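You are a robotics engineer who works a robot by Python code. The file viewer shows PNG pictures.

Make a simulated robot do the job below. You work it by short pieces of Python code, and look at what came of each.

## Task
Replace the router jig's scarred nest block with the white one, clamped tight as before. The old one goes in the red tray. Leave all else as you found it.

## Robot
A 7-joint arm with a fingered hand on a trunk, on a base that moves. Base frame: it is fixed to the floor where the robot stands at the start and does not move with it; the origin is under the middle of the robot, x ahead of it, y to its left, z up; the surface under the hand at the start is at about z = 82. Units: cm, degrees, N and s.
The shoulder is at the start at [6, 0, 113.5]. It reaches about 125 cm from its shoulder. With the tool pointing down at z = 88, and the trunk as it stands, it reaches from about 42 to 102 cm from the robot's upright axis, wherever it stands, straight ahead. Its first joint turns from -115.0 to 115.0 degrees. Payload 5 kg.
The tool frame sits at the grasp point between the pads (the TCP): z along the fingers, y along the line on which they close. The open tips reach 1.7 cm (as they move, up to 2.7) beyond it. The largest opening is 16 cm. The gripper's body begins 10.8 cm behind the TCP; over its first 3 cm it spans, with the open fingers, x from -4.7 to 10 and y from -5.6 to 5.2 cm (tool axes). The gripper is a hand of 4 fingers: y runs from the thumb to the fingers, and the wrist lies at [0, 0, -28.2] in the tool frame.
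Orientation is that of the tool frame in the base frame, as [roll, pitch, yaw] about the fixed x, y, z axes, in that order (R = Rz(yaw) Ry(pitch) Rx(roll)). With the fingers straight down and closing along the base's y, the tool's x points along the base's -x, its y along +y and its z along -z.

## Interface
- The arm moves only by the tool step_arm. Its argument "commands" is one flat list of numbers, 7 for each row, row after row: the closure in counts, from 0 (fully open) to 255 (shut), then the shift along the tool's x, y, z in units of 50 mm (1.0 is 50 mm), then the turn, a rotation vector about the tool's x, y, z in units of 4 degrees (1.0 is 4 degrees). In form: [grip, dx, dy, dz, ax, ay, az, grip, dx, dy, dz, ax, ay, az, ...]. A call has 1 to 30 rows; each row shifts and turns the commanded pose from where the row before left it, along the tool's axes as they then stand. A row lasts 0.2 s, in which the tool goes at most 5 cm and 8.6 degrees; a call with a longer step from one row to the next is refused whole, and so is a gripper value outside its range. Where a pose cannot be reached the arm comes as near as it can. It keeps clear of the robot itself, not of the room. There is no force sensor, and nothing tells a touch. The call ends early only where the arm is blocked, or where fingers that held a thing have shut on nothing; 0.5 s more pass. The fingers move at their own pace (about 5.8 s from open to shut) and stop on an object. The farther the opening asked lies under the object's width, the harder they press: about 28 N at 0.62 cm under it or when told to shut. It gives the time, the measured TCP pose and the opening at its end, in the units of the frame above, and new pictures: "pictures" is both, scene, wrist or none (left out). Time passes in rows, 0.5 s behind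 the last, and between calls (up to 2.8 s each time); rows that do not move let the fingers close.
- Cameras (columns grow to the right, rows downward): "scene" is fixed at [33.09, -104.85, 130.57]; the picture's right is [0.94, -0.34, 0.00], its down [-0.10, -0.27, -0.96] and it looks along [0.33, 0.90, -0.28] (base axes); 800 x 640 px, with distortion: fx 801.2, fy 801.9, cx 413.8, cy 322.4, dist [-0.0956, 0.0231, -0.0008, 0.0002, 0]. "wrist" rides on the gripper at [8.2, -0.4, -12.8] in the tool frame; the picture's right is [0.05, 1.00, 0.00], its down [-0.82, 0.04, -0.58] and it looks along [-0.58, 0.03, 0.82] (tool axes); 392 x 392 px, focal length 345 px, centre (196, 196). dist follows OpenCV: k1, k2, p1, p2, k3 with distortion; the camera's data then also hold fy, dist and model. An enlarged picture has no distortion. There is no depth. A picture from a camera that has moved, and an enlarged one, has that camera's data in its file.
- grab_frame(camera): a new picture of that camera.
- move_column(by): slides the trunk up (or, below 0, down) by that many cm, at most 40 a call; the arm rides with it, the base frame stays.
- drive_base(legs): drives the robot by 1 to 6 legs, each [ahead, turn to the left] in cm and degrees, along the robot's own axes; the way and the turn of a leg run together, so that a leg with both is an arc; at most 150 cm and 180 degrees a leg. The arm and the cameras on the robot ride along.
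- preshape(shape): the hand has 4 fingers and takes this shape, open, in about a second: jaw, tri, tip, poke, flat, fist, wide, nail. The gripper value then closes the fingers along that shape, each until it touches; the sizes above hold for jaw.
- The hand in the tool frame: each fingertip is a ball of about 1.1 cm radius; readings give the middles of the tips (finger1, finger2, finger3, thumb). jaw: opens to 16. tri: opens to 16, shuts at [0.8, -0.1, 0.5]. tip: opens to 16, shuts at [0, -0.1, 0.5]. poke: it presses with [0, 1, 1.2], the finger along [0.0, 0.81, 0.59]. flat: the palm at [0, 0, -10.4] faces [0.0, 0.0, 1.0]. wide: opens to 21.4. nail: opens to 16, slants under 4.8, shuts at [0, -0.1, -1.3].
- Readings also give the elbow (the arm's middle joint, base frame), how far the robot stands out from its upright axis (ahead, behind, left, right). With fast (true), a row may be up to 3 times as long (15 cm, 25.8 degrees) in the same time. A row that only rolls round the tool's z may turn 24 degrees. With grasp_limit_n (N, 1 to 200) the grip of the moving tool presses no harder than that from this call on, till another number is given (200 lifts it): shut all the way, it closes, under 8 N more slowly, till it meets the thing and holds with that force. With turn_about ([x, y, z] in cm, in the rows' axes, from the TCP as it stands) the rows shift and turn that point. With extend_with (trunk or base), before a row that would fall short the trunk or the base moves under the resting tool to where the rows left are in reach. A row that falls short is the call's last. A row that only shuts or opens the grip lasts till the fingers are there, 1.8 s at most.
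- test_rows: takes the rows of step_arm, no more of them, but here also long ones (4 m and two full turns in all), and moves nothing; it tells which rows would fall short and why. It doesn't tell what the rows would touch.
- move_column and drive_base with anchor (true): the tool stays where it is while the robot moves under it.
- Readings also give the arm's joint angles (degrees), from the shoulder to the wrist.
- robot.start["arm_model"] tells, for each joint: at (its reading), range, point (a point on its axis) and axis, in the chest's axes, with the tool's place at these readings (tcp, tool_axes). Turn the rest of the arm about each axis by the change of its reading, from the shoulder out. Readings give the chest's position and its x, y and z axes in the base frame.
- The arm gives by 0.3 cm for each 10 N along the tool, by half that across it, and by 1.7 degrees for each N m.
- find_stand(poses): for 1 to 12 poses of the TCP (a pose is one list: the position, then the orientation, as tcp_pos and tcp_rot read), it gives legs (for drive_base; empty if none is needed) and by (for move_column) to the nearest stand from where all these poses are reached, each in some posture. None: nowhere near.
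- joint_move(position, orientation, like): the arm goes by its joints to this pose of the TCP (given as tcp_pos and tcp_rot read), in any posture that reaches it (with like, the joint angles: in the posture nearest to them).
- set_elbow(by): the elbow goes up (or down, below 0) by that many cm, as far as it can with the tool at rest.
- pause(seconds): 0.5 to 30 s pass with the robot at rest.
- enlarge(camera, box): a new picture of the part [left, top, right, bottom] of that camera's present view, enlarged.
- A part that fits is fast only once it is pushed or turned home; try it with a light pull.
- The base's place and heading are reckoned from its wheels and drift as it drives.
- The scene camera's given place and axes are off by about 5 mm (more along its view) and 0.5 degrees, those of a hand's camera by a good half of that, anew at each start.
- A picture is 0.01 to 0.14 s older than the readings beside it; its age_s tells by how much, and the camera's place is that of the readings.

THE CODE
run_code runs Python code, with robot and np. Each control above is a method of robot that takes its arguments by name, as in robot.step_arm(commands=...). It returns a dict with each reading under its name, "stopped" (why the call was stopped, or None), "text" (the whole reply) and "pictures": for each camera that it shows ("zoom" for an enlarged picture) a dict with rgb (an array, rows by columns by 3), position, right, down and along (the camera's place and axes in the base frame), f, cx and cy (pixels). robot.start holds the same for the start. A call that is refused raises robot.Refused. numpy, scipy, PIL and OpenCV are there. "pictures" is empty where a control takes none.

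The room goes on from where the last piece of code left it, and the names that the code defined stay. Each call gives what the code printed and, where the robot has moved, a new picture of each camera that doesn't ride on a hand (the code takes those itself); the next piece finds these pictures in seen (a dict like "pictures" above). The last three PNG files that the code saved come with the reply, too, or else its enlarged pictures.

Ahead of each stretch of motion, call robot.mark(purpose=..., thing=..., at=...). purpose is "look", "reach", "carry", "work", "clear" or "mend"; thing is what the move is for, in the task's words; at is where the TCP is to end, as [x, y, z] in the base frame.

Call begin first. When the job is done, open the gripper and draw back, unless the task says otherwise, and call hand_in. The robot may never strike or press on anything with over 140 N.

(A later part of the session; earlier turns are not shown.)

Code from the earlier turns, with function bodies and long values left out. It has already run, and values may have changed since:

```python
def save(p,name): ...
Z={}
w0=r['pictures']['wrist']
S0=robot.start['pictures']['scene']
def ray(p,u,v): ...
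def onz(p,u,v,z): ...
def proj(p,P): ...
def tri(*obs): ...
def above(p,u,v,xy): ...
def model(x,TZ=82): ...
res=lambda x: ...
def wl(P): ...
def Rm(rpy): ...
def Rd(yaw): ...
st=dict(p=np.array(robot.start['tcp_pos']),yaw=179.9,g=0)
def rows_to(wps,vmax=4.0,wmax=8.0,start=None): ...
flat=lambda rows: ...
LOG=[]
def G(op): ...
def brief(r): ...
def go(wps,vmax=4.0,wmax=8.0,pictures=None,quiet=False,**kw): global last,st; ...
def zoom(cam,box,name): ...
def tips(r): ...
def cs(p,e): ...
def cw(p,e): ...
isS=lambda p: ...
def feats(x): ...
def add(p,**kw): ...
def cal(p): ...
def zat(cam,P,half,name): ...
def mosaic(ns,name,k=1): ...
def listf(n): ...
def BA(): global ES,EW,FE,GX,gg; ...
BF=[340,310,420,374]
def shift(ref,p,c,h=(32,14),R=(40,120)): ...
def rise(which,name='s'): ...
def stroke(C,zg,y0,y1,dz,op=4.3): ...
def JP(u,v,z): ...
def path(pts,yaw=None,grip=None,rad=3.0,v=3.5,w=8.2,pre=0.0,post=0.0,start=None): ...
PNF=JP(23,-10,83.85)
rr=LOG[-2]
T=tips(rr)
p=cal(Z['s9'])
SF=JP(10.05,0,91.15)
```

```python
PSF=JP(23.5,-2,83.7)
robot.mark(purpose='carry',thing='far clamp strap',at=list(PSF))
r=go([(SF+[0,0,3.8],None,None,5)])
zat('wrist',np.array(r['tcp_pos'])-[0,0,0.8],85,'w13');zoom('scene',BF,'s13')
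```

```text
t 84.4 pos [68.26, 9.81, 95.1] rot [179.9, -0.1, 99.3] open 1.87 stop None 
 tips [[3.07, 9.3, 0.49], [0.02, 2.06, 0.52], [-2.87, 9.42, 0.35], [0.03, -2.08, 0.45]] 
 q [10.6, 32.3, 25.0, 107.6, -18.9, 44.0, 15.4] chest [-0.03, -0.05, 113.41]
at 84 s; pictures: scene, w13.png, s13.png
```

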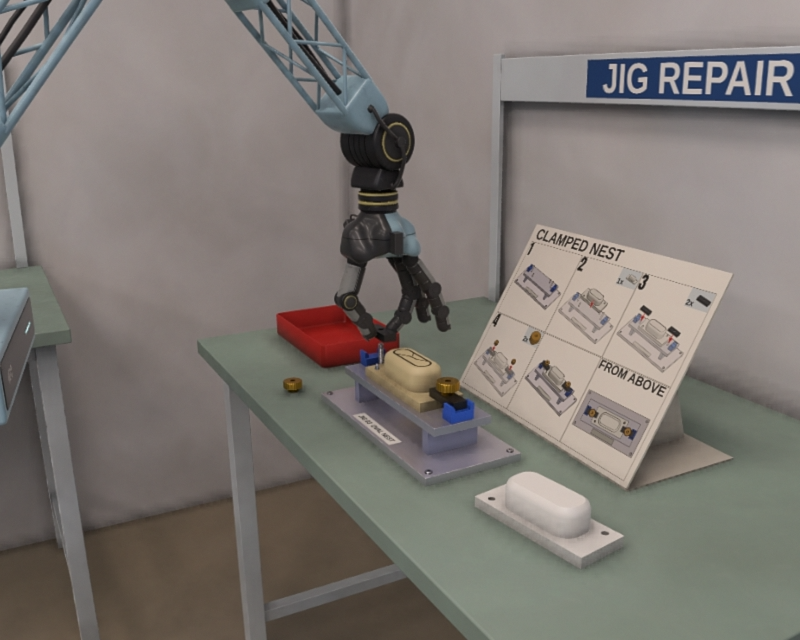

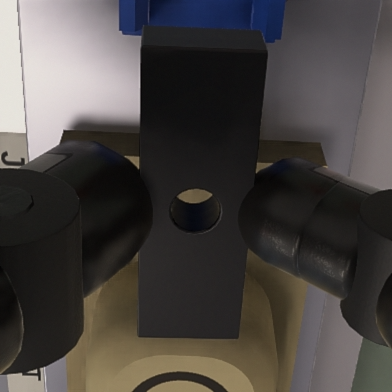

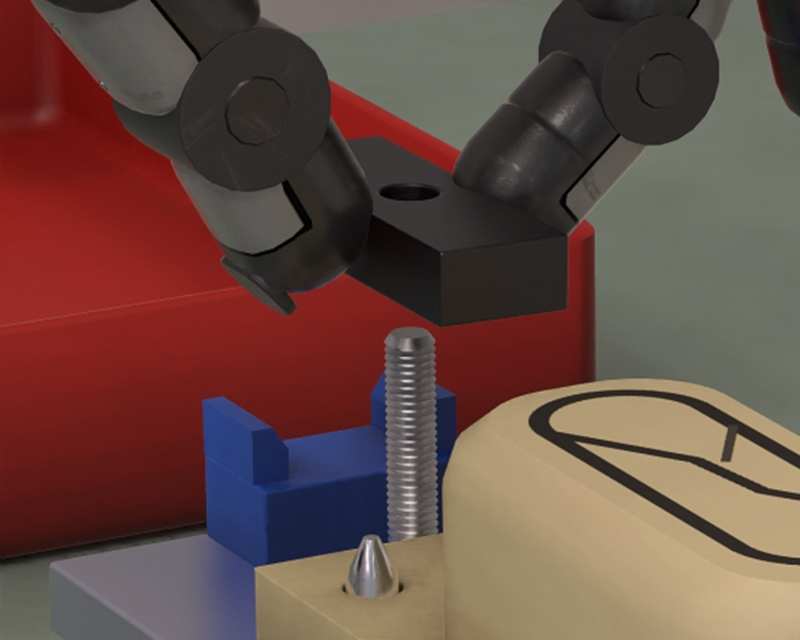

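```python
PSF=JP(23.5,-2,83.62)
r=go(path([JP(23.5,-2,95),PSF],rad=8,post=1.5))
zat('wrist',np.array(r['tcp_pos'])-[0,0,0.8],85,'w14');zat('scene',PSF,32,'s14')
if not r['stopped'] and r['opening']>1.5:
    robot.mark(purpose='clear',thing='far clamp strap',at=list(PSF+[0,0,2.5]))
    r=go([(None,None,G(3.6),1),(PSF+[0,0,2.5],None,None,2)]);rSF=r
    zat('wrist',PSF-[0,0,0.8],85,'w15')
    robot.mark(purpose='reach',thing='near thumb nut of the clamp',at=[71.61,-9.96,92.85])
    r=go(path([JP(23.5,-2,98),JP(-10.05,0,98),JP(-10.05,0,95.5)],yaw=-90,grip=G(4.5),rad=7,v=3.0,pre=0))
    zat('wrist',FE['nutN']-[0,0,2],85,'w16');listf('w16');r16=r
    mosaic(['w14','w15','w16'],'m');zat('scene',PSF,32,'s15')
```

```text
t 86.7 pos [63.91, 22.88, 83.73] rot [179.9, -0.1, 99.3] open 1.9 stop None 
 tips [[3.07, 9.3, 0.49], [0.02, 2.06, 0.52], [-2.87, 9.42, 0.35], [-0.03, -1.89, 0.29]] 
 q [-5.8, 41.2, 20.1, 109.8, -24.3, 33.2, 32.6] chest [-0.09, -0.05, 113.44]
t 89.6 pos [64.1, 22.66, 86.13] rot [179.8, -0.1, 99.3] open 3.51 stop None 
 tips [[2.93, 12.41, -1.51], [-0.01, 2.84, 0.58], [-2.97, 12.5, -1.49], [0.01, -3.14, 0.51]] 
 q [-4.9, 39.0, 21.0, 109.9, -23.1, 35.1, 31.5] chest [-0.05, -0.04, 113.43]
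t 94.8 pos [71.54, -9.95, 95.46] rot [180.0, 0.3, -90.2] open 4.31 stop None 
 tips [[2.93, 12.41, -1.51], [0.02, 3.27, 0.61], [-2.97, 12.5, -1.49], [0.03, -3.48, 0.56]] 
 q [-8.2, 34.6, -22.5, 102.0, 17.7, 46.9, 157.2] chest [-0.07, -0.04, 113.41]
w16 {'nutN': (195, 233), 'pinN': (125, 312), 'holeN': (127, 296), 'k0NL': (331, 197), 'k1NL': (337, 218), 'si1NL': (251, 306), 'si0NL': (249, 283), 'so1NL': (228, 55), 'hi0NL': (259, 89), 'ho1NL': (255, 7), 'p0NR': (2, 8), 'k0NR': (79, 223), 'k1NR': (72, 245), 'si1NR': (170, 313), 'si0NR': (171, 290), 'so1NR': (129, 66), 'ho0NR': (105, 12), 'hi0NR': (121, 105), 'ho1NR': (98, 26)}
at 95 s; pictures: scene, w16.png, m.png, s15.png
```

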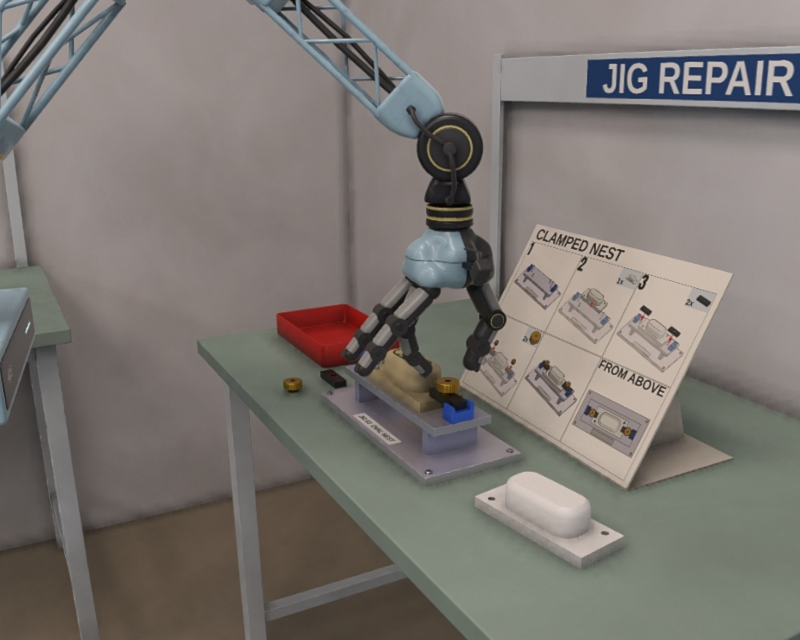

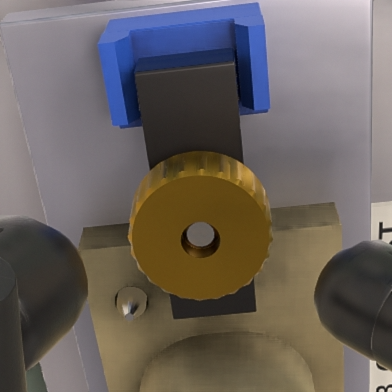

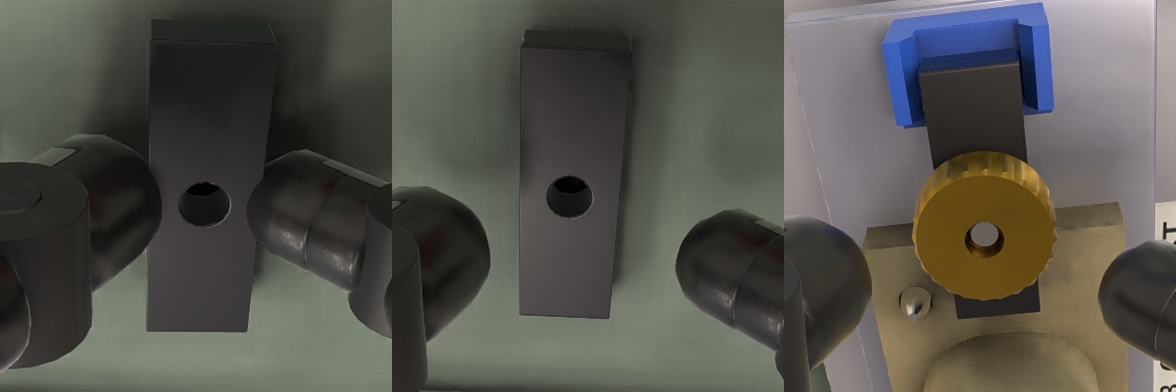

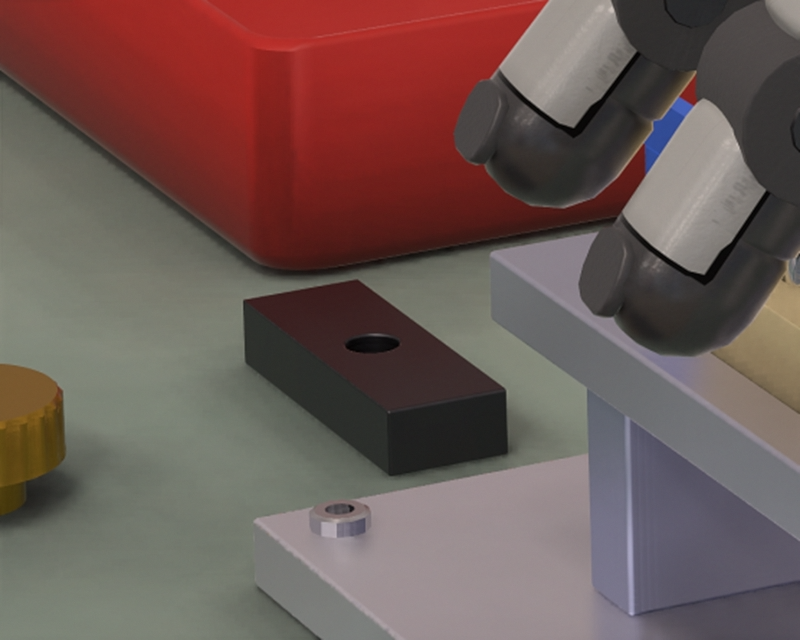

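```python
add(Z['w16'],nutN=(200.5,238),pinN=(130,317,2),holeN=(131.5,301),k0NL=(335,203),k1NL=(341,224),k0NR=(83,228),k1NR=(78,250,2),si1NL=(256,312),si1NR=(174,319),so1NL=(234,62),so1NR=(136,72))
add(Z['w11'],pinF=(99,304,2),holeF=(103,288,2),k0FL=(62,206),k0FR=(321,217,2),si1FL=(147,313),si1FR=(233,317),so1FL=(150,57),so1FR=(253,63))
BA()
NN=FE['nutN'].copy();NN[2]=92.85
r=go([(NN,None,None,3),(None,None,255,2)],grasp_limit_n=40)
zat('wrist',FE['nutN'],85,'w17');rise('N','s17');print(tips(r))
```

```text
ES [0.   1.41 0.22 0.09 0.34 0.  ] EW [ 0.11  0.38 -0.04  0.06  0.05 -0.08] [0.25 0.3  0.16 0.05 0.08 0.12 0.05 0.06 0.08 0.1  0.12 0.12]
{'cx': (69.93, 0.03), 'cy': (0.01, 0.03), 'th': (9.18, 0.11), 'bl': (16.97, 0.05), 'bw': (7.46, 0.03), 'bh': (1.11, 0.03), 'pl': (13.94, 0.04), 'pw': (4.45, 0.02), 'pz': (88.31, 0.05), 'pt': (1.15, 0.05), 'kl': (8.48, 0.02), 'kw': (3.47, 0.01), 'kh': (1.36, 0.01), 'su': (10.0, 0.03), 'nz': (92.77, 0.05), 'sl': (3.16, 0.01), 'sw': (1.07, 0.01), 'sh': (1.19, 0.02), 'pu': (6.8, 0.02), 'pv': (2.3, 0.02), 'pinz': (90.49, 0.06), 'hu0': (11.59, 0.06), 'hu1': (13.79, 0.05), 'hw': (1.75, 0.02), 'tz': (82.12, 0.07), 'wx': (74.89, 0.09), 'wy': (-31.83, 0.11), 'wth': (17.26, 0.16)}
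rms 0.5820988911886095 [('tip5', array([ 2.36, -0.54]))]
[[ 0.02 -0.    0.02 -0.01  0.01  0.01]
 [ 0.   -0.    0.01  0.01 -0.02  0.04]
 [-0.03 -0.02 -0.01  0.05 -0.01 -0.04]
 [-0.03  0.03 -0.02 -0.04 -0.04 -0.02]
 [ 0.04  0.   -0.01 -0.    0.07 -0.01]]
nuts [68.33  9.89 92.77] [71.52 -9.86 92.77]
t 97.7 pos [71.5, -9.78, 92.82] rot [179.9, 0.2, -90.1] open 2.52 stop None 
 tips [[3.01, 10.59, -0.06], [0.0, 2.22, 0.61], [-2.99, 10.5, -0.11], [-0.03, -2.56, 0.41]] 
 q [-7.8, 36.4, -21.8, 102.8, 18.7, 44.4, 156.3] chest [-0.02, -0.06, 113.41]
nut N rise -0.000 side -0.002 match 0.98
[[ 60.9  -12.77  92.89]
 [ 69.28  -9.77  92.21]
 [ 61.01  -6.77  92.96]
 [ 74.06  -9.75  92.41]]
at 98 s; pictures: scene, w17.png, s17.png
```

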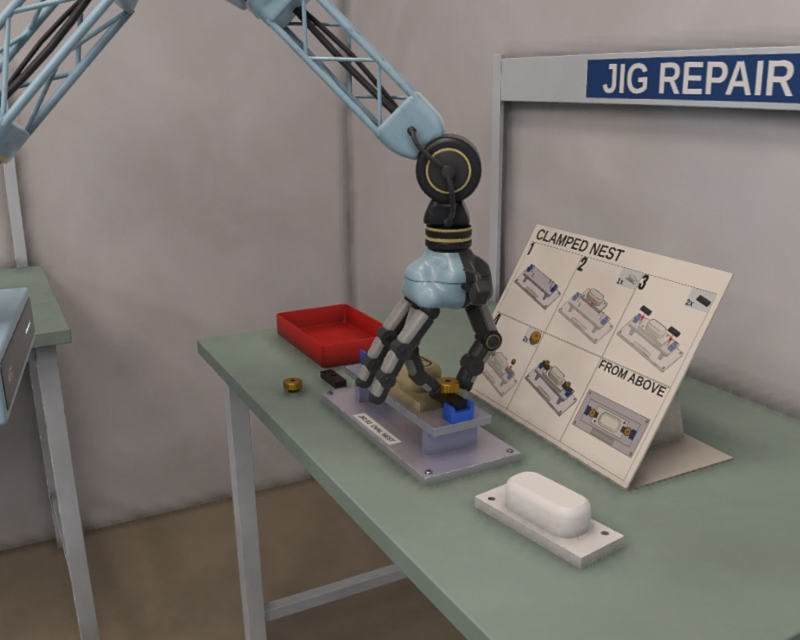

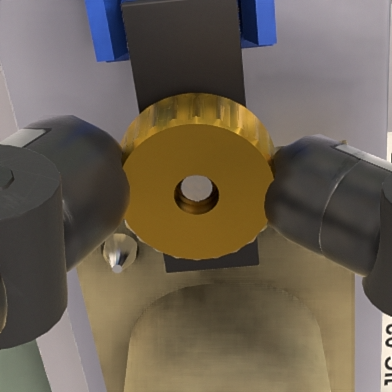

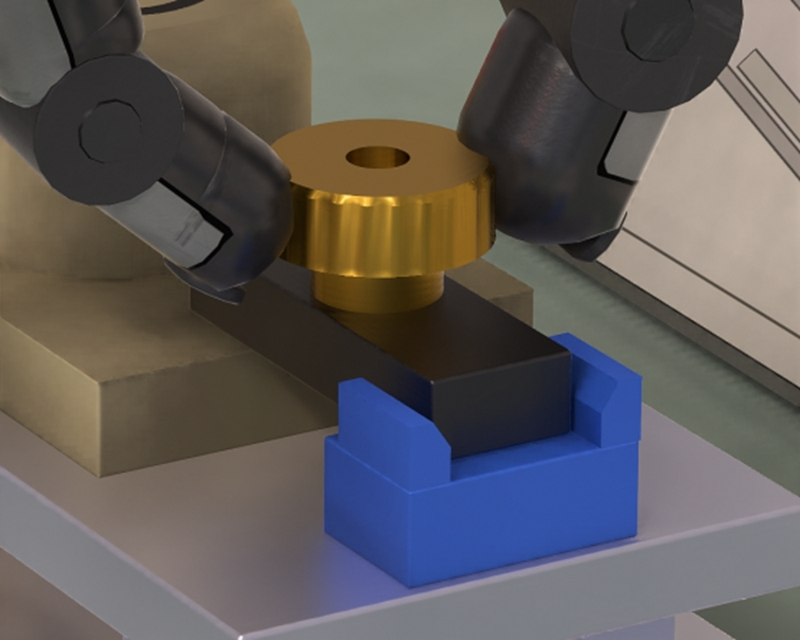

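```python
robot.mark(purpose='work',thing='near thumb nut of the clamp',at=list(NN))
r=go([(None,-74,None,2),(None,141,None,11)]);turnN=231
h=rise('N','s18');print(turnN/360*.125);zat('wrist',FE['nutN'],85,'w18')
```

```text
t 100.8 pos [71.72, -9.94, 92.92] rot [179.6, 0.4, 141.5] open 2.52 stop None 
 tips [[2.97, 9.39, 0.47], [0.04, 2.34, 0.59], [-3.04, 9.53, 0.42], [0.05, -2.53, 0.47]] 
 q [34.5, 39.5, 35.0, 103.1, -30.1, 46.5, -36.0] chest [-0.02, 0.07, 113.53]
nut N rise -0.506 side -0.530 match 0.45
0.08020833333333334
at 101 s; pictures: scene, s18.png, w18.png
```

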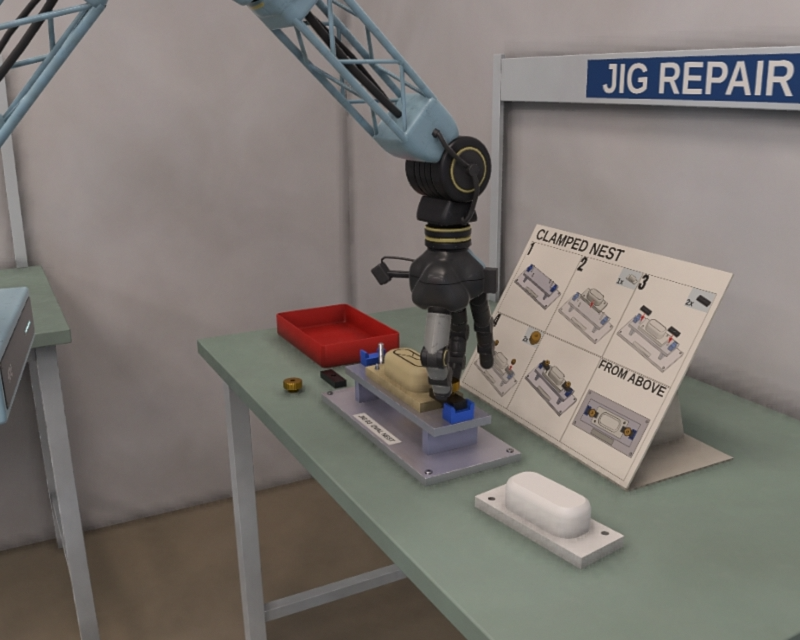

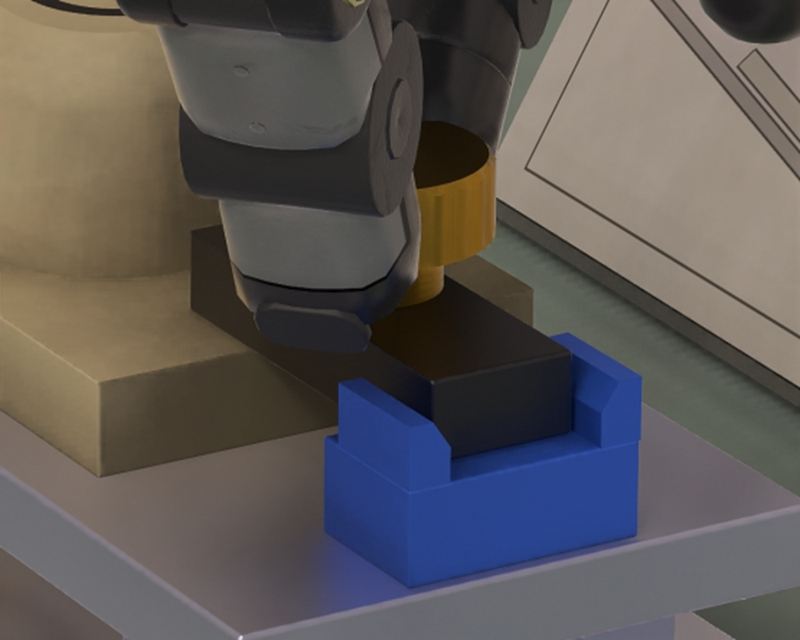

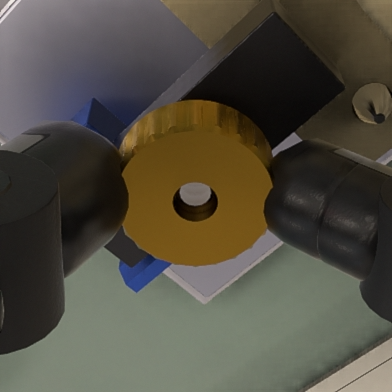

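```python
BN=[410,365,490,429]
def riseN2(name='s'):
    p=zoom('scene',BN,name);du,dv,q=shift(Z['s18'],p,(465,205),h=(28,68),R=(20,100))
    k=(proj(cal(p),FE['nutN']+[0,0,1])-proj(cal(p),FE['nutN']))[0];z=0.08+dv/k[1];print('rise %.3f du %.1f q %.2f'%(z,du,q));return z
h=0.08
for i in range(6):
    r=stroke(NN,92.78+h-min(0.1,0.03*i),-90,141,0.08 if i<5 else 0.4);turnN+=231
    h=riseN2('s19');print(turnN,'expected',turnN/360*.125)
    if r['stopped'] or abs(h-turnN/360*.125)>0.04:break
zat('wrist',FE['nutN'],85,'w19')
```

```text
t 109.1 pos [71.65, -9.87, 92.85] rot [179.9, 0.1, 141.4] open 2.78 stop None 
 tips [[2.99, 9.47, 0.47], [-0.01, 2.16, 0.62], [-3.04, 9.53, 0.42], [-0.04, -2.57, 0.36]] 
 q [34.2, 39.5, 34.8, 102.8, -29.7, 46.9, -36.2] chest [-0.01, -0.08, 113.48]
rise 0.160 du 0.0 q 0.98
462 expected 0.16041666666666668
t 116.8 pos [71.48, -9.79, 92.92] rot [179.8, 0.1, 140.8] open 2.56 stop None 
 tips [[2.95, 10.04, 0.32], [-0.03, 2.41, 0.6], [-3.04, 9.53, 0.42], [0.01, -2.49, 0.42]] 
 q [34.3, 39.4, 34.7, 103.1, -29.6, 46.5, -35.6] chest [0.0, -0.09, 113.52]
rise 0.238 du -0.2 q 0.97
693 expected 0.240625
t 124.7 pos [71.57, -9.86, 93.0] rot [179.9, 0.3, 141.2] open 2.65 stop None 
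 tips [[2.96, 9.91, 0.29], [-0.03, 2.41, 0.6], [-3.05, 10.2, 0.24], [0.01, -2.48, 0.3]] 
 q [34.3, 39.3, 35.0, 103.1, -30.0, 46.8, -35.8] chest [0.02, -0.1, 113.48]
rise 0.320 du 0.5 q 0.97
924 expected 0.32083333333333336
t 133.0 pos [71.56, -9.84, 93.04] rot [179.7, 0.1, 140.8] open 2.74 stop None 
 tips [[2.99, 9.42, 0.44], [-0.03, 2.41, 0.6], [-2.98, 10.01, 0.34], [0.01, -2.48, 0.3]] 
 q [34.3, 39.3, 34.8, 103.0, -29.5, 46.8, -35.9] chest [-0.01, -0.08, 113.52]
rise 0.401 du -0.3 q 0.96
1155 expected 0.4010416666666667
t 141.0 pos [71.59, -9.92, 93.07] rot [179.5, 0.3, 141.0] open 2.62 stop None 
 tips [[2.99, 9.42, 0.44], [-0.01, 2.14, 0.6], [-2.98, 9.7, 0.32], [0.01, -2.47, 0.52]] 
 q [34.6, 39.3, 35.2, 102.9, -29.8, 46.9, -35.8] chest [0.07, 0.07, 113.28]
rise 0.480 du -0.0 q 0.95
1386 expected 0.48125
t 149.0 pos [71.71, -9.91, 93.5] rot [180.0, 0.1, 141.1] open 2.61 stop None 
 tips [[3.03, 9.47, 0.5], [-0.01, 2.14, 0.6], [-2.98, 9.7, 0.32], [0.08, -2.52, 0.31]] 
 q [35.0, 39.3, 36.0, 102.8, -30.3, 47.7, -35.3] chest [0.06, 0.07, 113.47]
rise 1.001 du -1.4 q 0.91
1617 expected 0.5614583333333333
at 149 s; pictures: scene, s19.png, w19.png
```

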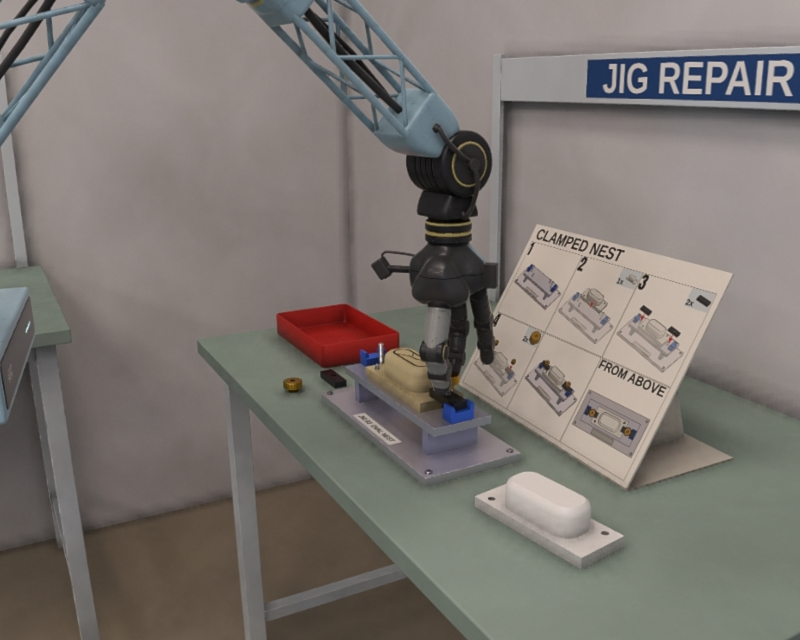

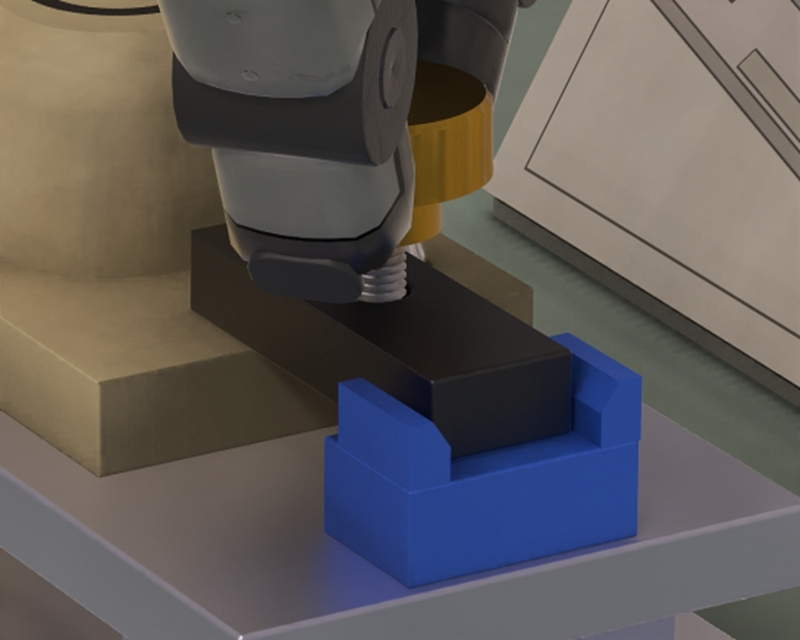

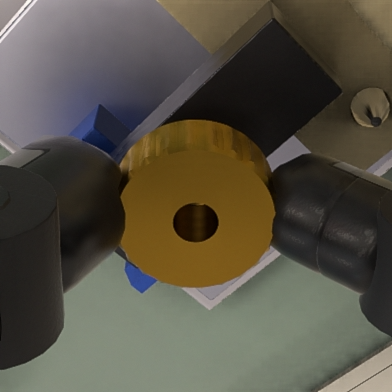

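```python
PNN=JP(-30.5,-10.5,83.82)
robot.mark(purpose='carry',thing='near thumb nut of the clamp',at=list(PNN))
r=go(path([st['p']+[0,0,3.2],PNN+[0,0,12],PNN],yaw=194,rad=7,pre=1.5,post=1.5))
zat('wrist',PNN,85,'w20');zat('scene',PNN,40,'s20')
if not r['stopped'] and r['opening']>2.2:
    robot.mark(purpose='clear',thing='near thumb nut of the clamp',at=list(PNN+[0,0,2.5]))
    r=go([(None,None,G(4.3),1),(PNN+[0,0,2.5],None,None,2)])
    zat('wrist',PNN,85,'w21')
    SN=JP(-10.0,0,91.15)
    robot.mark(purpose='reach',thing='near clamp strap',at=list(SN))
    r=go(path([PNN+[0,0,13],JP(-10,0,97),SN+[0,0,3.3]],yaw=99.2,grip=G(3.8),rad=6))
    zat('wrist',JP(-10,0,90.5),85,'w22');zoom('wrist',[0,0,392,392],'w22f');listf('w22');zat('scene',PNN,32,'s21');mosaic(['w20','w21','w22','w22f'],'m');zoom('scene',BN,'s22')
```

```text
t 152.6 pos [64.27, -31.74, 83.78] rot [-179.8, 0.2, -165.9] open 2.65 stop None 
 tips [[3.03, 9.47, 0.5], [-0.01, 2.14, 0.6], [-2.98, 9.7, 0.32], [0.08, -2.52, 0.31]] 
 q [58.5, 50.4, 41.3, 103.5, -46.5, 44.4, -96.5] chest [0.13, -0.04, 113.38]
t 154.7 pos [64.35, -31.82, 86.21] rot [-179.8, 0.3, -166.0] open 4.23 stop None 
 tips [[3.08, 12.31, -1.29], [-0.1, 3.04, 0.58], [-3.08, 11.5, -0.67], [0.04, -3.24, 0.33]] 
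 q [59.4, 48.7, 42.6, 103.4, -44.8, 46.1, -97.6] chest [0.13, -0.04, 113.37]
t 157.8 pos [71.37, -9.88, 94.48] rot [179.8, 0.0, 98.9] open 3.9 stop None 
 tips [[2.99, 12.38, -1.55], [0.02, 2.86, 0.64], [-3.02, 12.49, -1.43], [-0.02, -3.24, 0.48]] 
 q [28.4, 36.0, 26.5, 102.6, -21.1, 46.2, -0.4] chest [0.11, -0.05, 113.4]
w22 {'nutN': (195, 244), 'pinN': (312, 60), 'holeN': (308, 49), 'p1NL': (29, 287), 'p0NL': (36, 266), 'k0NL': (54, 94), 'k1NL': (45, 113), 'si1NL': (149, 59), 'si0NL': (152, 43), 'so1NL': (146, 319), 'ho0NL': (126, 286), 'hi0NL': (126, 214), 'ho1NL': (122, 313), 'b0NR': (388, 283), 'p1NR': (346, 299), 'p0NR': (339, 279), 'k0NR': (340, 107), 'k1NR': (349, 127), 'si1NR': (254, 64), 'si0NR': (251, 48), 'so1NR': (232, 322), 'ho0NR': (251, 291), 'hi0NR': (258, 220), 'ho1NR': (254, 318)}
at 158 s; pictures: scene, s21.png, m.png, s22.png
```

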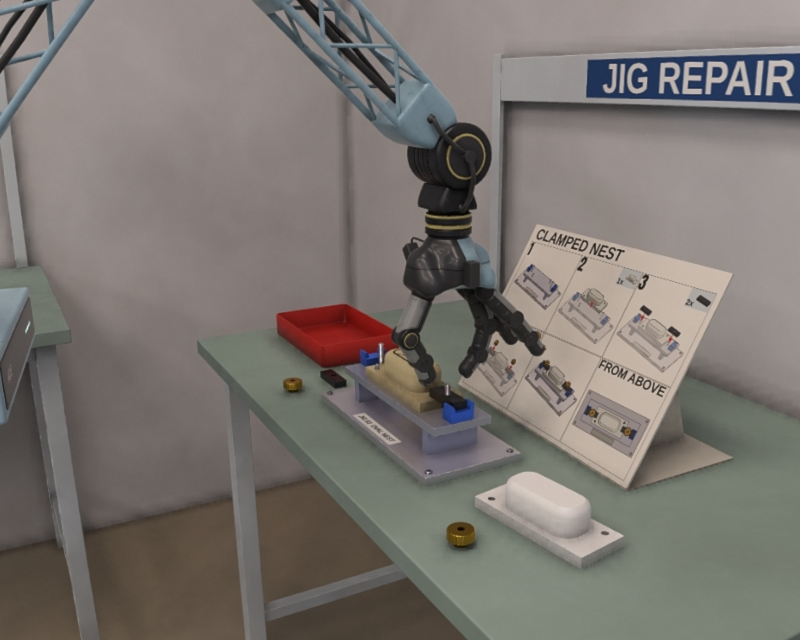

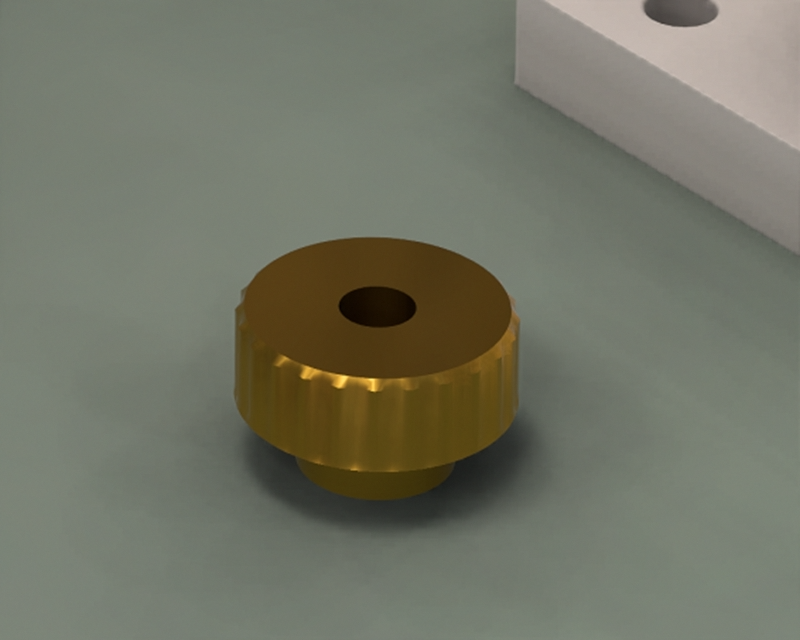

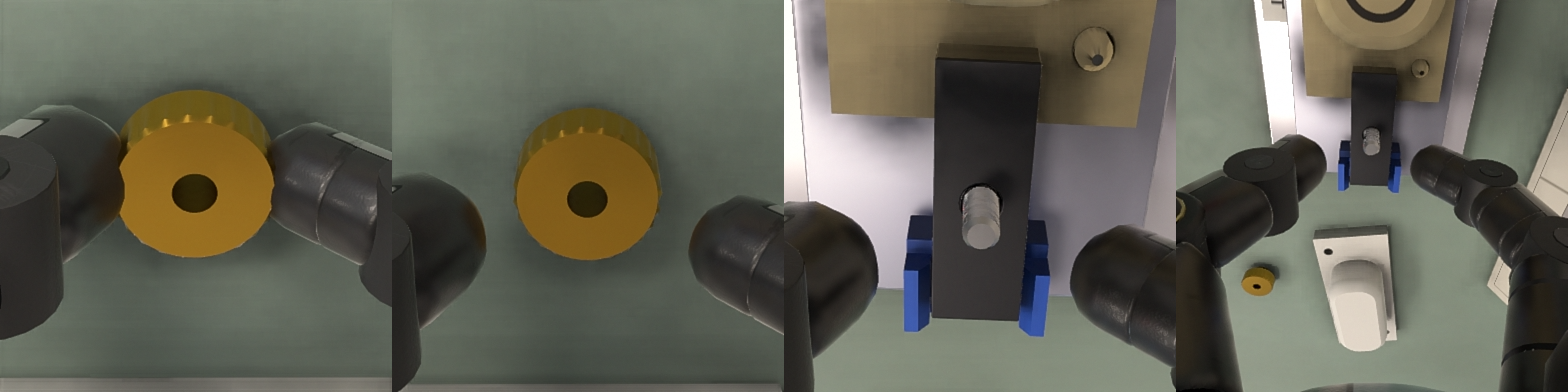

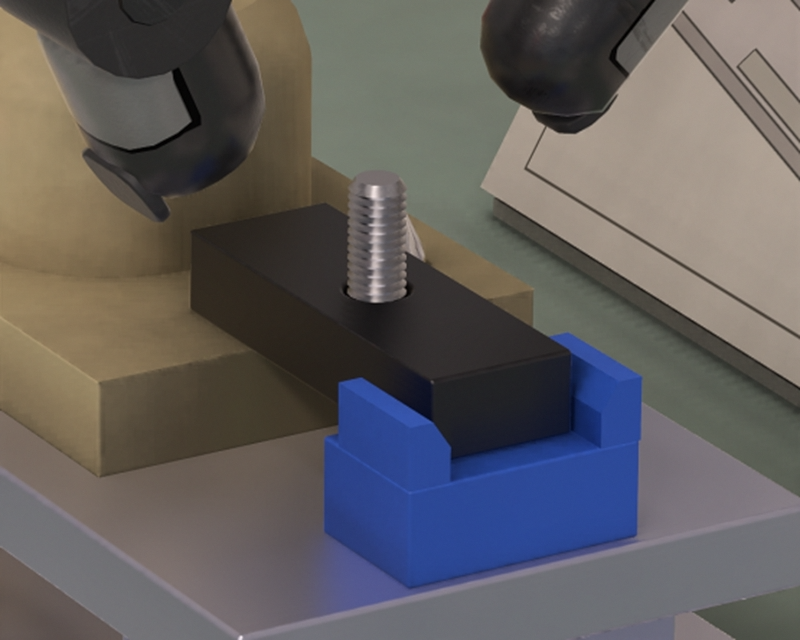

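```python
zat('wrist',[74.9,-31.8,83.5],75,'w22w')
SN=JP(-10.0,0.05,91.2)
r=go([(SN,None,None,3),(None,None,255,2)],grasp_limit_n=16)
zat('wrist',JP(-10,0,90.5),85,'w23');zoom('scene',BN,'s23')
PSN=JP(23.5,4.7,83.66)
if 1.5<r['opening']<2.3:
    robot.mark(purpose='carry',thing='near clamp strap',at=list(PSN))
    r=go([(SN+[0,0,4.0],None,None,5)])
    zat('wrist',np.array(r['tcp_pos'])-[0,0,0.8],85,'w24');mosaic(['w22w','w23','w24'],'m');zoom('scene',[410,345,490,409],'s24');listf('w22w')
```

```text
t 160.9 pos [71.62, -9.87, 91.33] rot [-180.0, 0.0, 99.2] open 2.02 stop None 
 tips [[3.0, 10.53, -0.18], [-0.03, 1.77, 0.56], [-2.9, 10.54, -0.08], [0.03, -2.07, 0.28]] 
 q [27.1, 38.4, 25.0, 103.1, -22.5, 43.3, 0.5] chest [0.13, -0.02, 113.4]
t 162.3 pos [71.46, -9.83, 95.19] rot [179.9, 0.0, 99.2] open 2.02 stop None 
 tips [[2.97, 9.42, 0.58], [-0.03, 1.77, 0.56], [-3.01, 9.56, 0.38], [0.03, -2.07, 0.28]] 
 q [28.1, 35.3, 26.2, 102.5, -20.5, 46.8, -1.1] chest [0.12, -0.02, 113.4]
w22w {'wholeF': (113, 81), 'w0FL': (78, 24), 'w1FL': (73, 49), 'w0FR': (266, 10), 'w1FR': (267, 35), 'wholeN': (265, 291), 'w0NL': (145, 293), 'w1NL': (143, 319), 'w0NR': (291, 285), 'w1NR': (293, 311)}
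at 162 s; pictures: scene, w24.png, m.png, s24.png
```

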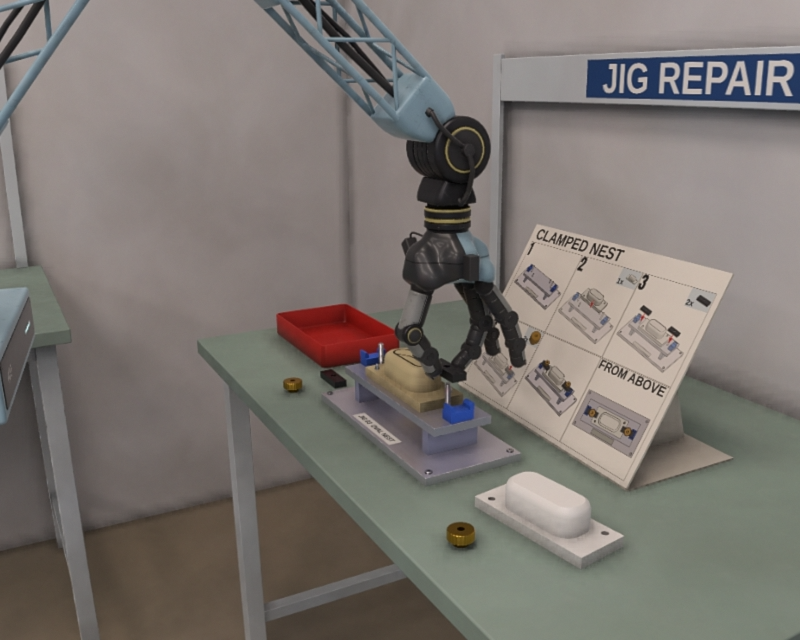

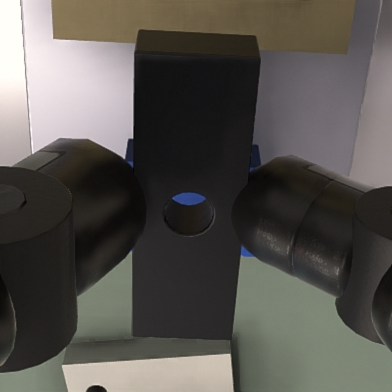

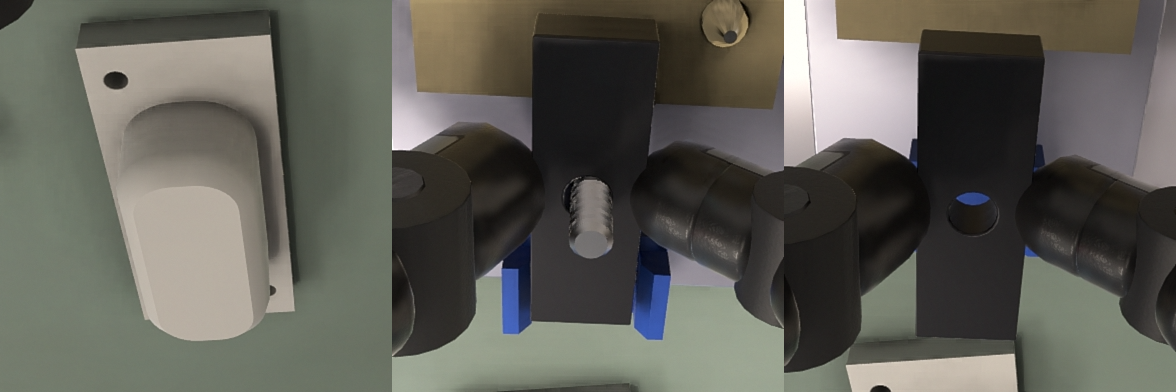

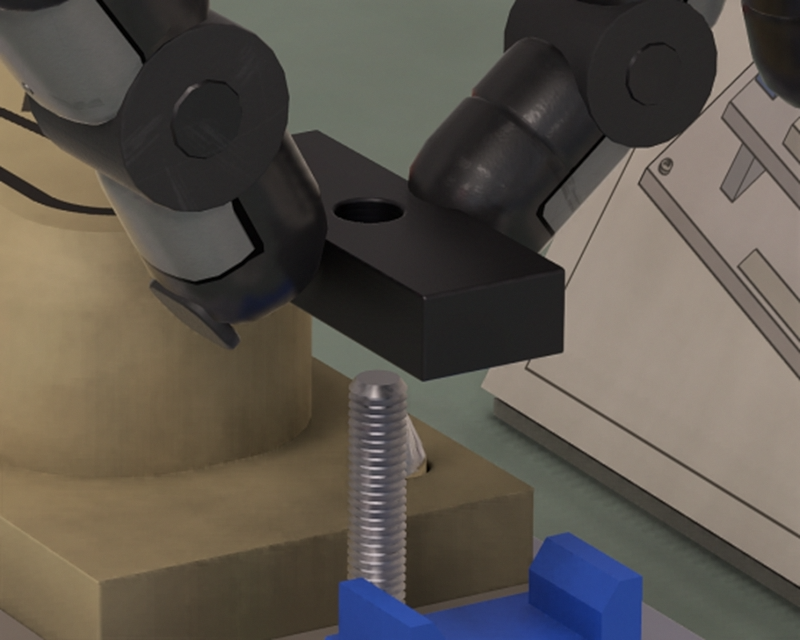

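```python
r=go(path([JP(-9,0,97.5),JP(23.5,4.7,97),PSN],rad=9,post=1.5))
zat('wrist',np.array(r['tcp_pos'])-[0,0,0.8],85,'w25')
if not r['stopped'] and r['opening']>1.5:
    robot.mark(purpose='clear',thing='near clamp strap',at=list(JP(21,4,96)))
    r=go([(None,None,G(3.6),1),(PSN+[0,0,2.5],None,None,2)]);rSN=r
    zat('wrist',PSN-[0,0,0.8],85,'w26')
    KO=JP(0,0,91.9)
    robot.mark(purpose='reach',thing='scarred nest block',at=list(KO))
    r=go(path([JP(23.5,4.7,96),JP(15,2.5,97.5)],rad=6),quiet=True)
    r=robot.preshape(shape='jaw');st['g']=0
    r=go(path([JP(0,0,97.5),JP(0,0,95)],grip=G(7.2),rad=5,v=2.2))
    zoom('wrist',[0,0,392,392],'w27');mosaic(['w25','w26','w27'],'m');zat('scene',JP(0,0,92),56,'s27')
```

```text
t 166.4 pos [70.75, 23.8, 83.77] rot [-180.0, 0.0, 99.2] open 2.02 stop None 
 tips [[2.97, 9.42, 0.58], [-0.03, 1.77, 0.56], [-3.01, 9.56, 0.38], [0.03, -2.07, 0.28]] 
 q [-3.4, 46.6, 23.2, 98.9, -26.6, 40.0, 31.7] chest [0.12, 0.0, 113.38]
t 168.3 pos [70.79, 23.81, 86.25] rot [180.0, 0.2, 99.2] open 3.67 stop None 
 tips [[2.98, 12.08, -1.15], [0.04, 2.89, 0.55], [-2.97, 12.44, -1.52], [0.04, -3.13, 0.38]] 
 q [-3.0, 44.7, 23.9, 99.0, -25.5, 41.7, 31.0] chest [0.13, 0.0, 113.37]
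t 173.6 pos [69.89, 0.05, 95.09] rot [179.9, 0.0, 99.2] open 6.85 stop None 
 tips [[3.01, 4.4, 0.63], [0.1, 4.33, 0.59], [-3.0, 4.48, 0.62], [-0.03, -4.8, 0.38]] 
 q [20.6, 33.5, 26.9, 106.2, -20.6, 45.1, 8.0] chest [0.1, -0.02, 113.36]
at 174 s; pictures: scene, w27.png, m.png, s27.png
```

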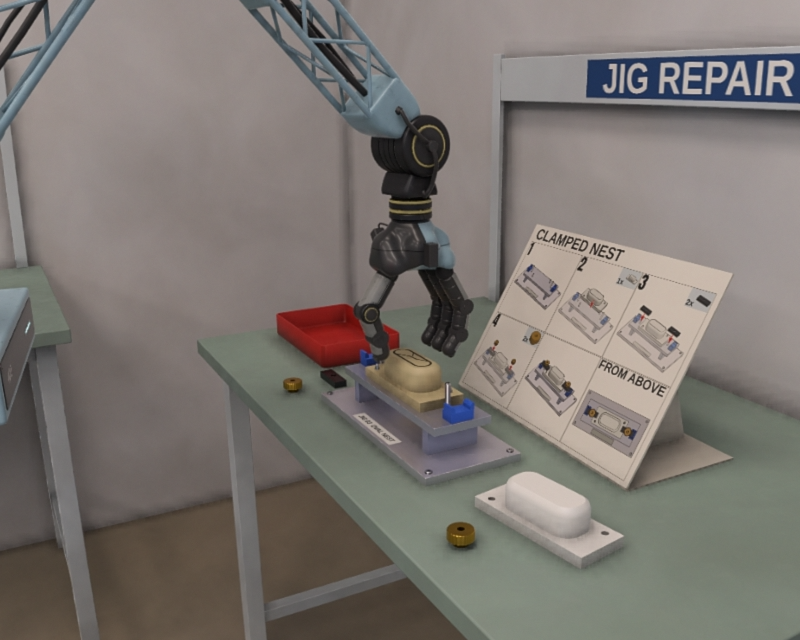

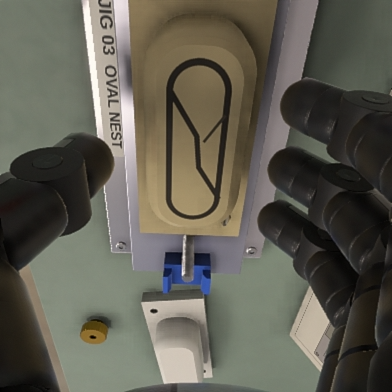

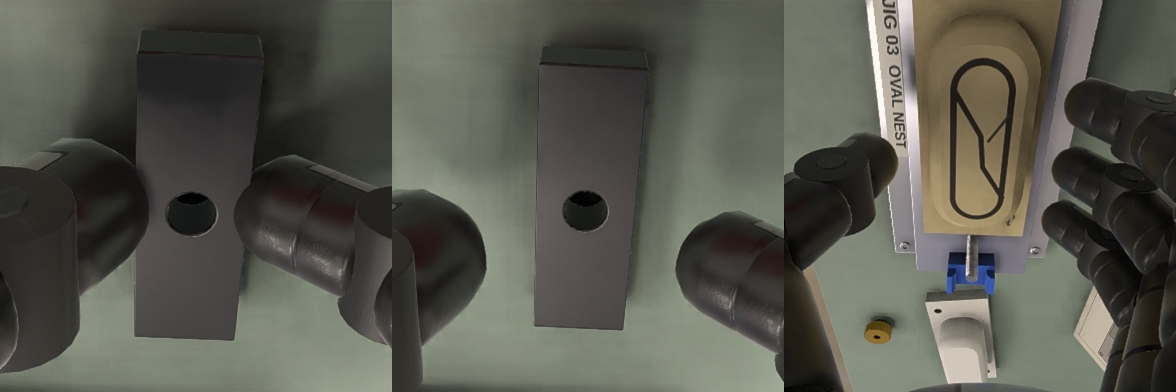

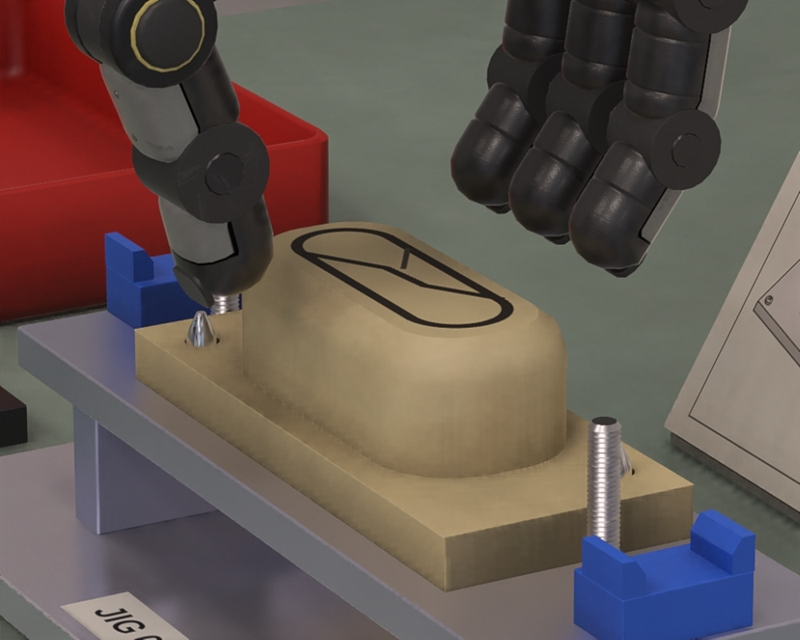

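```python
TC=[tri((cal(S0),*a),(cal(w0),*b)) for a,b in [((277,314),(278,171)),((322,343.5),(80,187)),((399,332),(109,274)),((346,304),(276,262))]]
print(TC);TCw=[onz(cal(w0),*b,86.3) for b in [(279,171),(79,187),(109,275),(276,262)]];print(TCw,np.mean(TCw,0))
r=go([(KO,None,None,3),(None,None,255,2)],grasp_limit_n=30)
zoom('wrist',[0,0,392,392],'w28');zat('scene',JP(0,0,92),56,'s28');rKO=r
TR=np.r_[np.mean(TCw,0)[:2],86.1]
if 4.4<r['opening']<5.6:
    robot.mark(purpose='carry',thing='scarred nest block',at=list(TR))
    r=go([(KO+[0,0,3.2],None,None,4)])
    zoom('wrist',[0,0,392,392],'w29');mosaic(['w28','w29'],'m');zat('scene',JP(0,0,92),56,'s29')
```

```text
[(array([59.89, 53.97, 86.37]), [0.05, 0.05]), (array([63.42, 30.01, 86.77]), [0.21, 0.21]), (array([78.8 , 32.15, 86.69]), [0.07, 0.07]), (array([75.25, 56.65, 86.32]), [0.01, 0.01])]
[array([59.87, 54.11, 86.3 ]), array([63.49, 29.76, 86.3 ]), array([79.35, 32.02, 86.3 ]), array([75.25, 56.66, 86.3 ])] [69.49 43.14 86.3 ]
t 176.3 pos [69.91, 0.01, 91.91] rot [179.8, 0.0, 99.2] open 4.68 stop None 
 tips [[3.04, 3.39, 0.65], [0.03, 3.37, 0.59], [-2.96, 3.4, 0.57], [0.03, -3.49, 0.48]] 
 q [19.4, 35.8, 25.3, 106.9, -22.0, 41.9, 9.1] chest [0.13, -0.02, 113.35]
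t 177.6 pos [69.93, 0.2, 95.22] rot [179.9, 0.1, 99.2] open 4.62 stop None 
 tips [[3.04, 3.39, 0.65], [0.02, 3.45, 0.64], [-2.96, 3.4, 0.57], [0.03, -3.49, 0.48]] 
 q [21.1, 33.6, 27.7, 106.2, -21.3, 45.3, 8.6] chest [0.13, 0.01, 113.39]
at 178 s; pictures: scene, w29.png, m.png, s29.png
```

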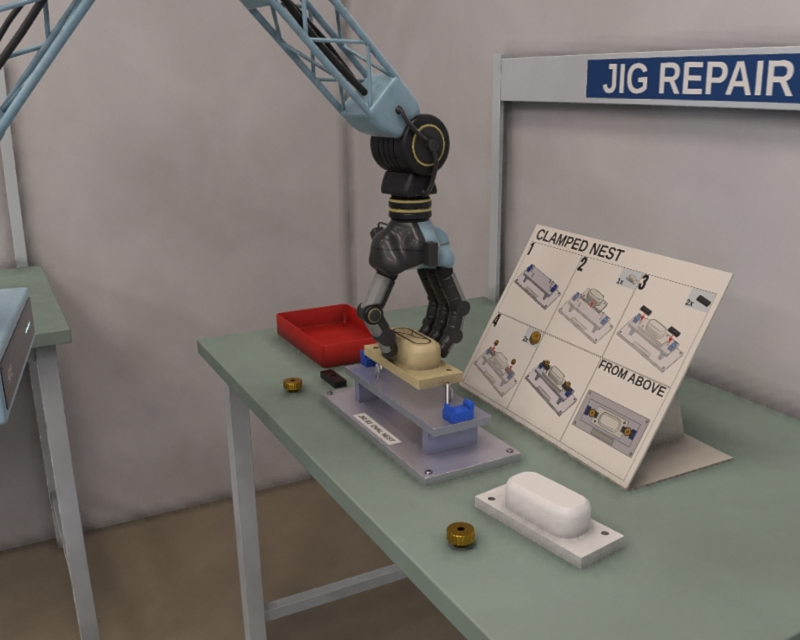

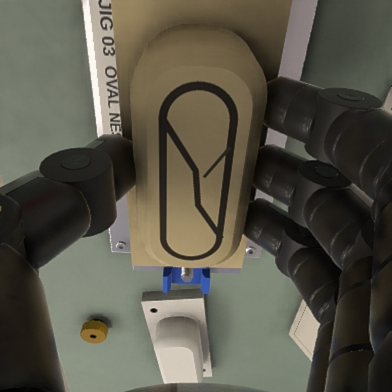

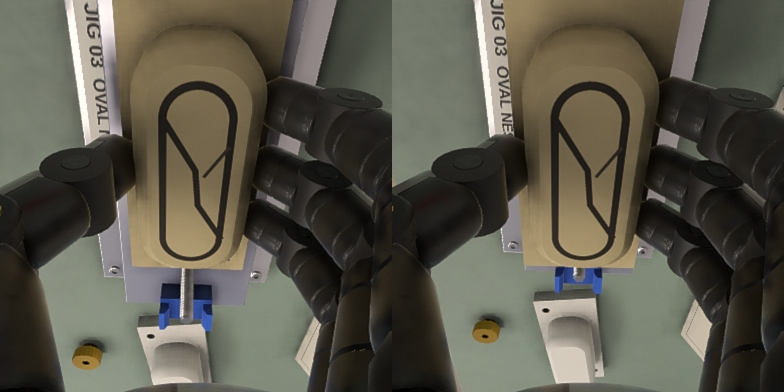

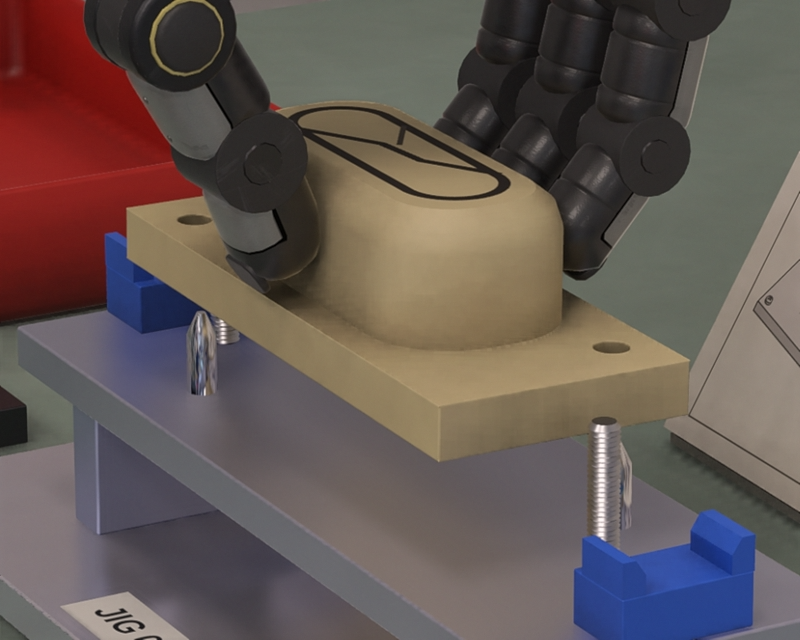

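```python
TR=np.array([69.4,43.2,85.95])
r=go(path([JP(0,0,100),TR+[0,0,13],TR],rad=5,pre=1.0,post=1.5))
zoom('wrist',[0,0,392,392],'w30');zat('scene',TR,64,'s30')
```

```text
t 182.8 pos [69.28, 43.27, 86.08] rot [179.9, -0.2, 99.2] open 4.69 stop None 
 tips [[3.04, 3.39, 0.65], [-0.06, 3.4, 0.56], [-2.96, 3.4, 0.57], [0.03, -3.49, 0.48]] 
 q [-18.3, 51.5, 25.1, 85.2, -26.0, 48.9, 43.0] chest [0.12, 0.01, 113.37]
at 183 s; pictures: scene, w30.png, s30.png
```

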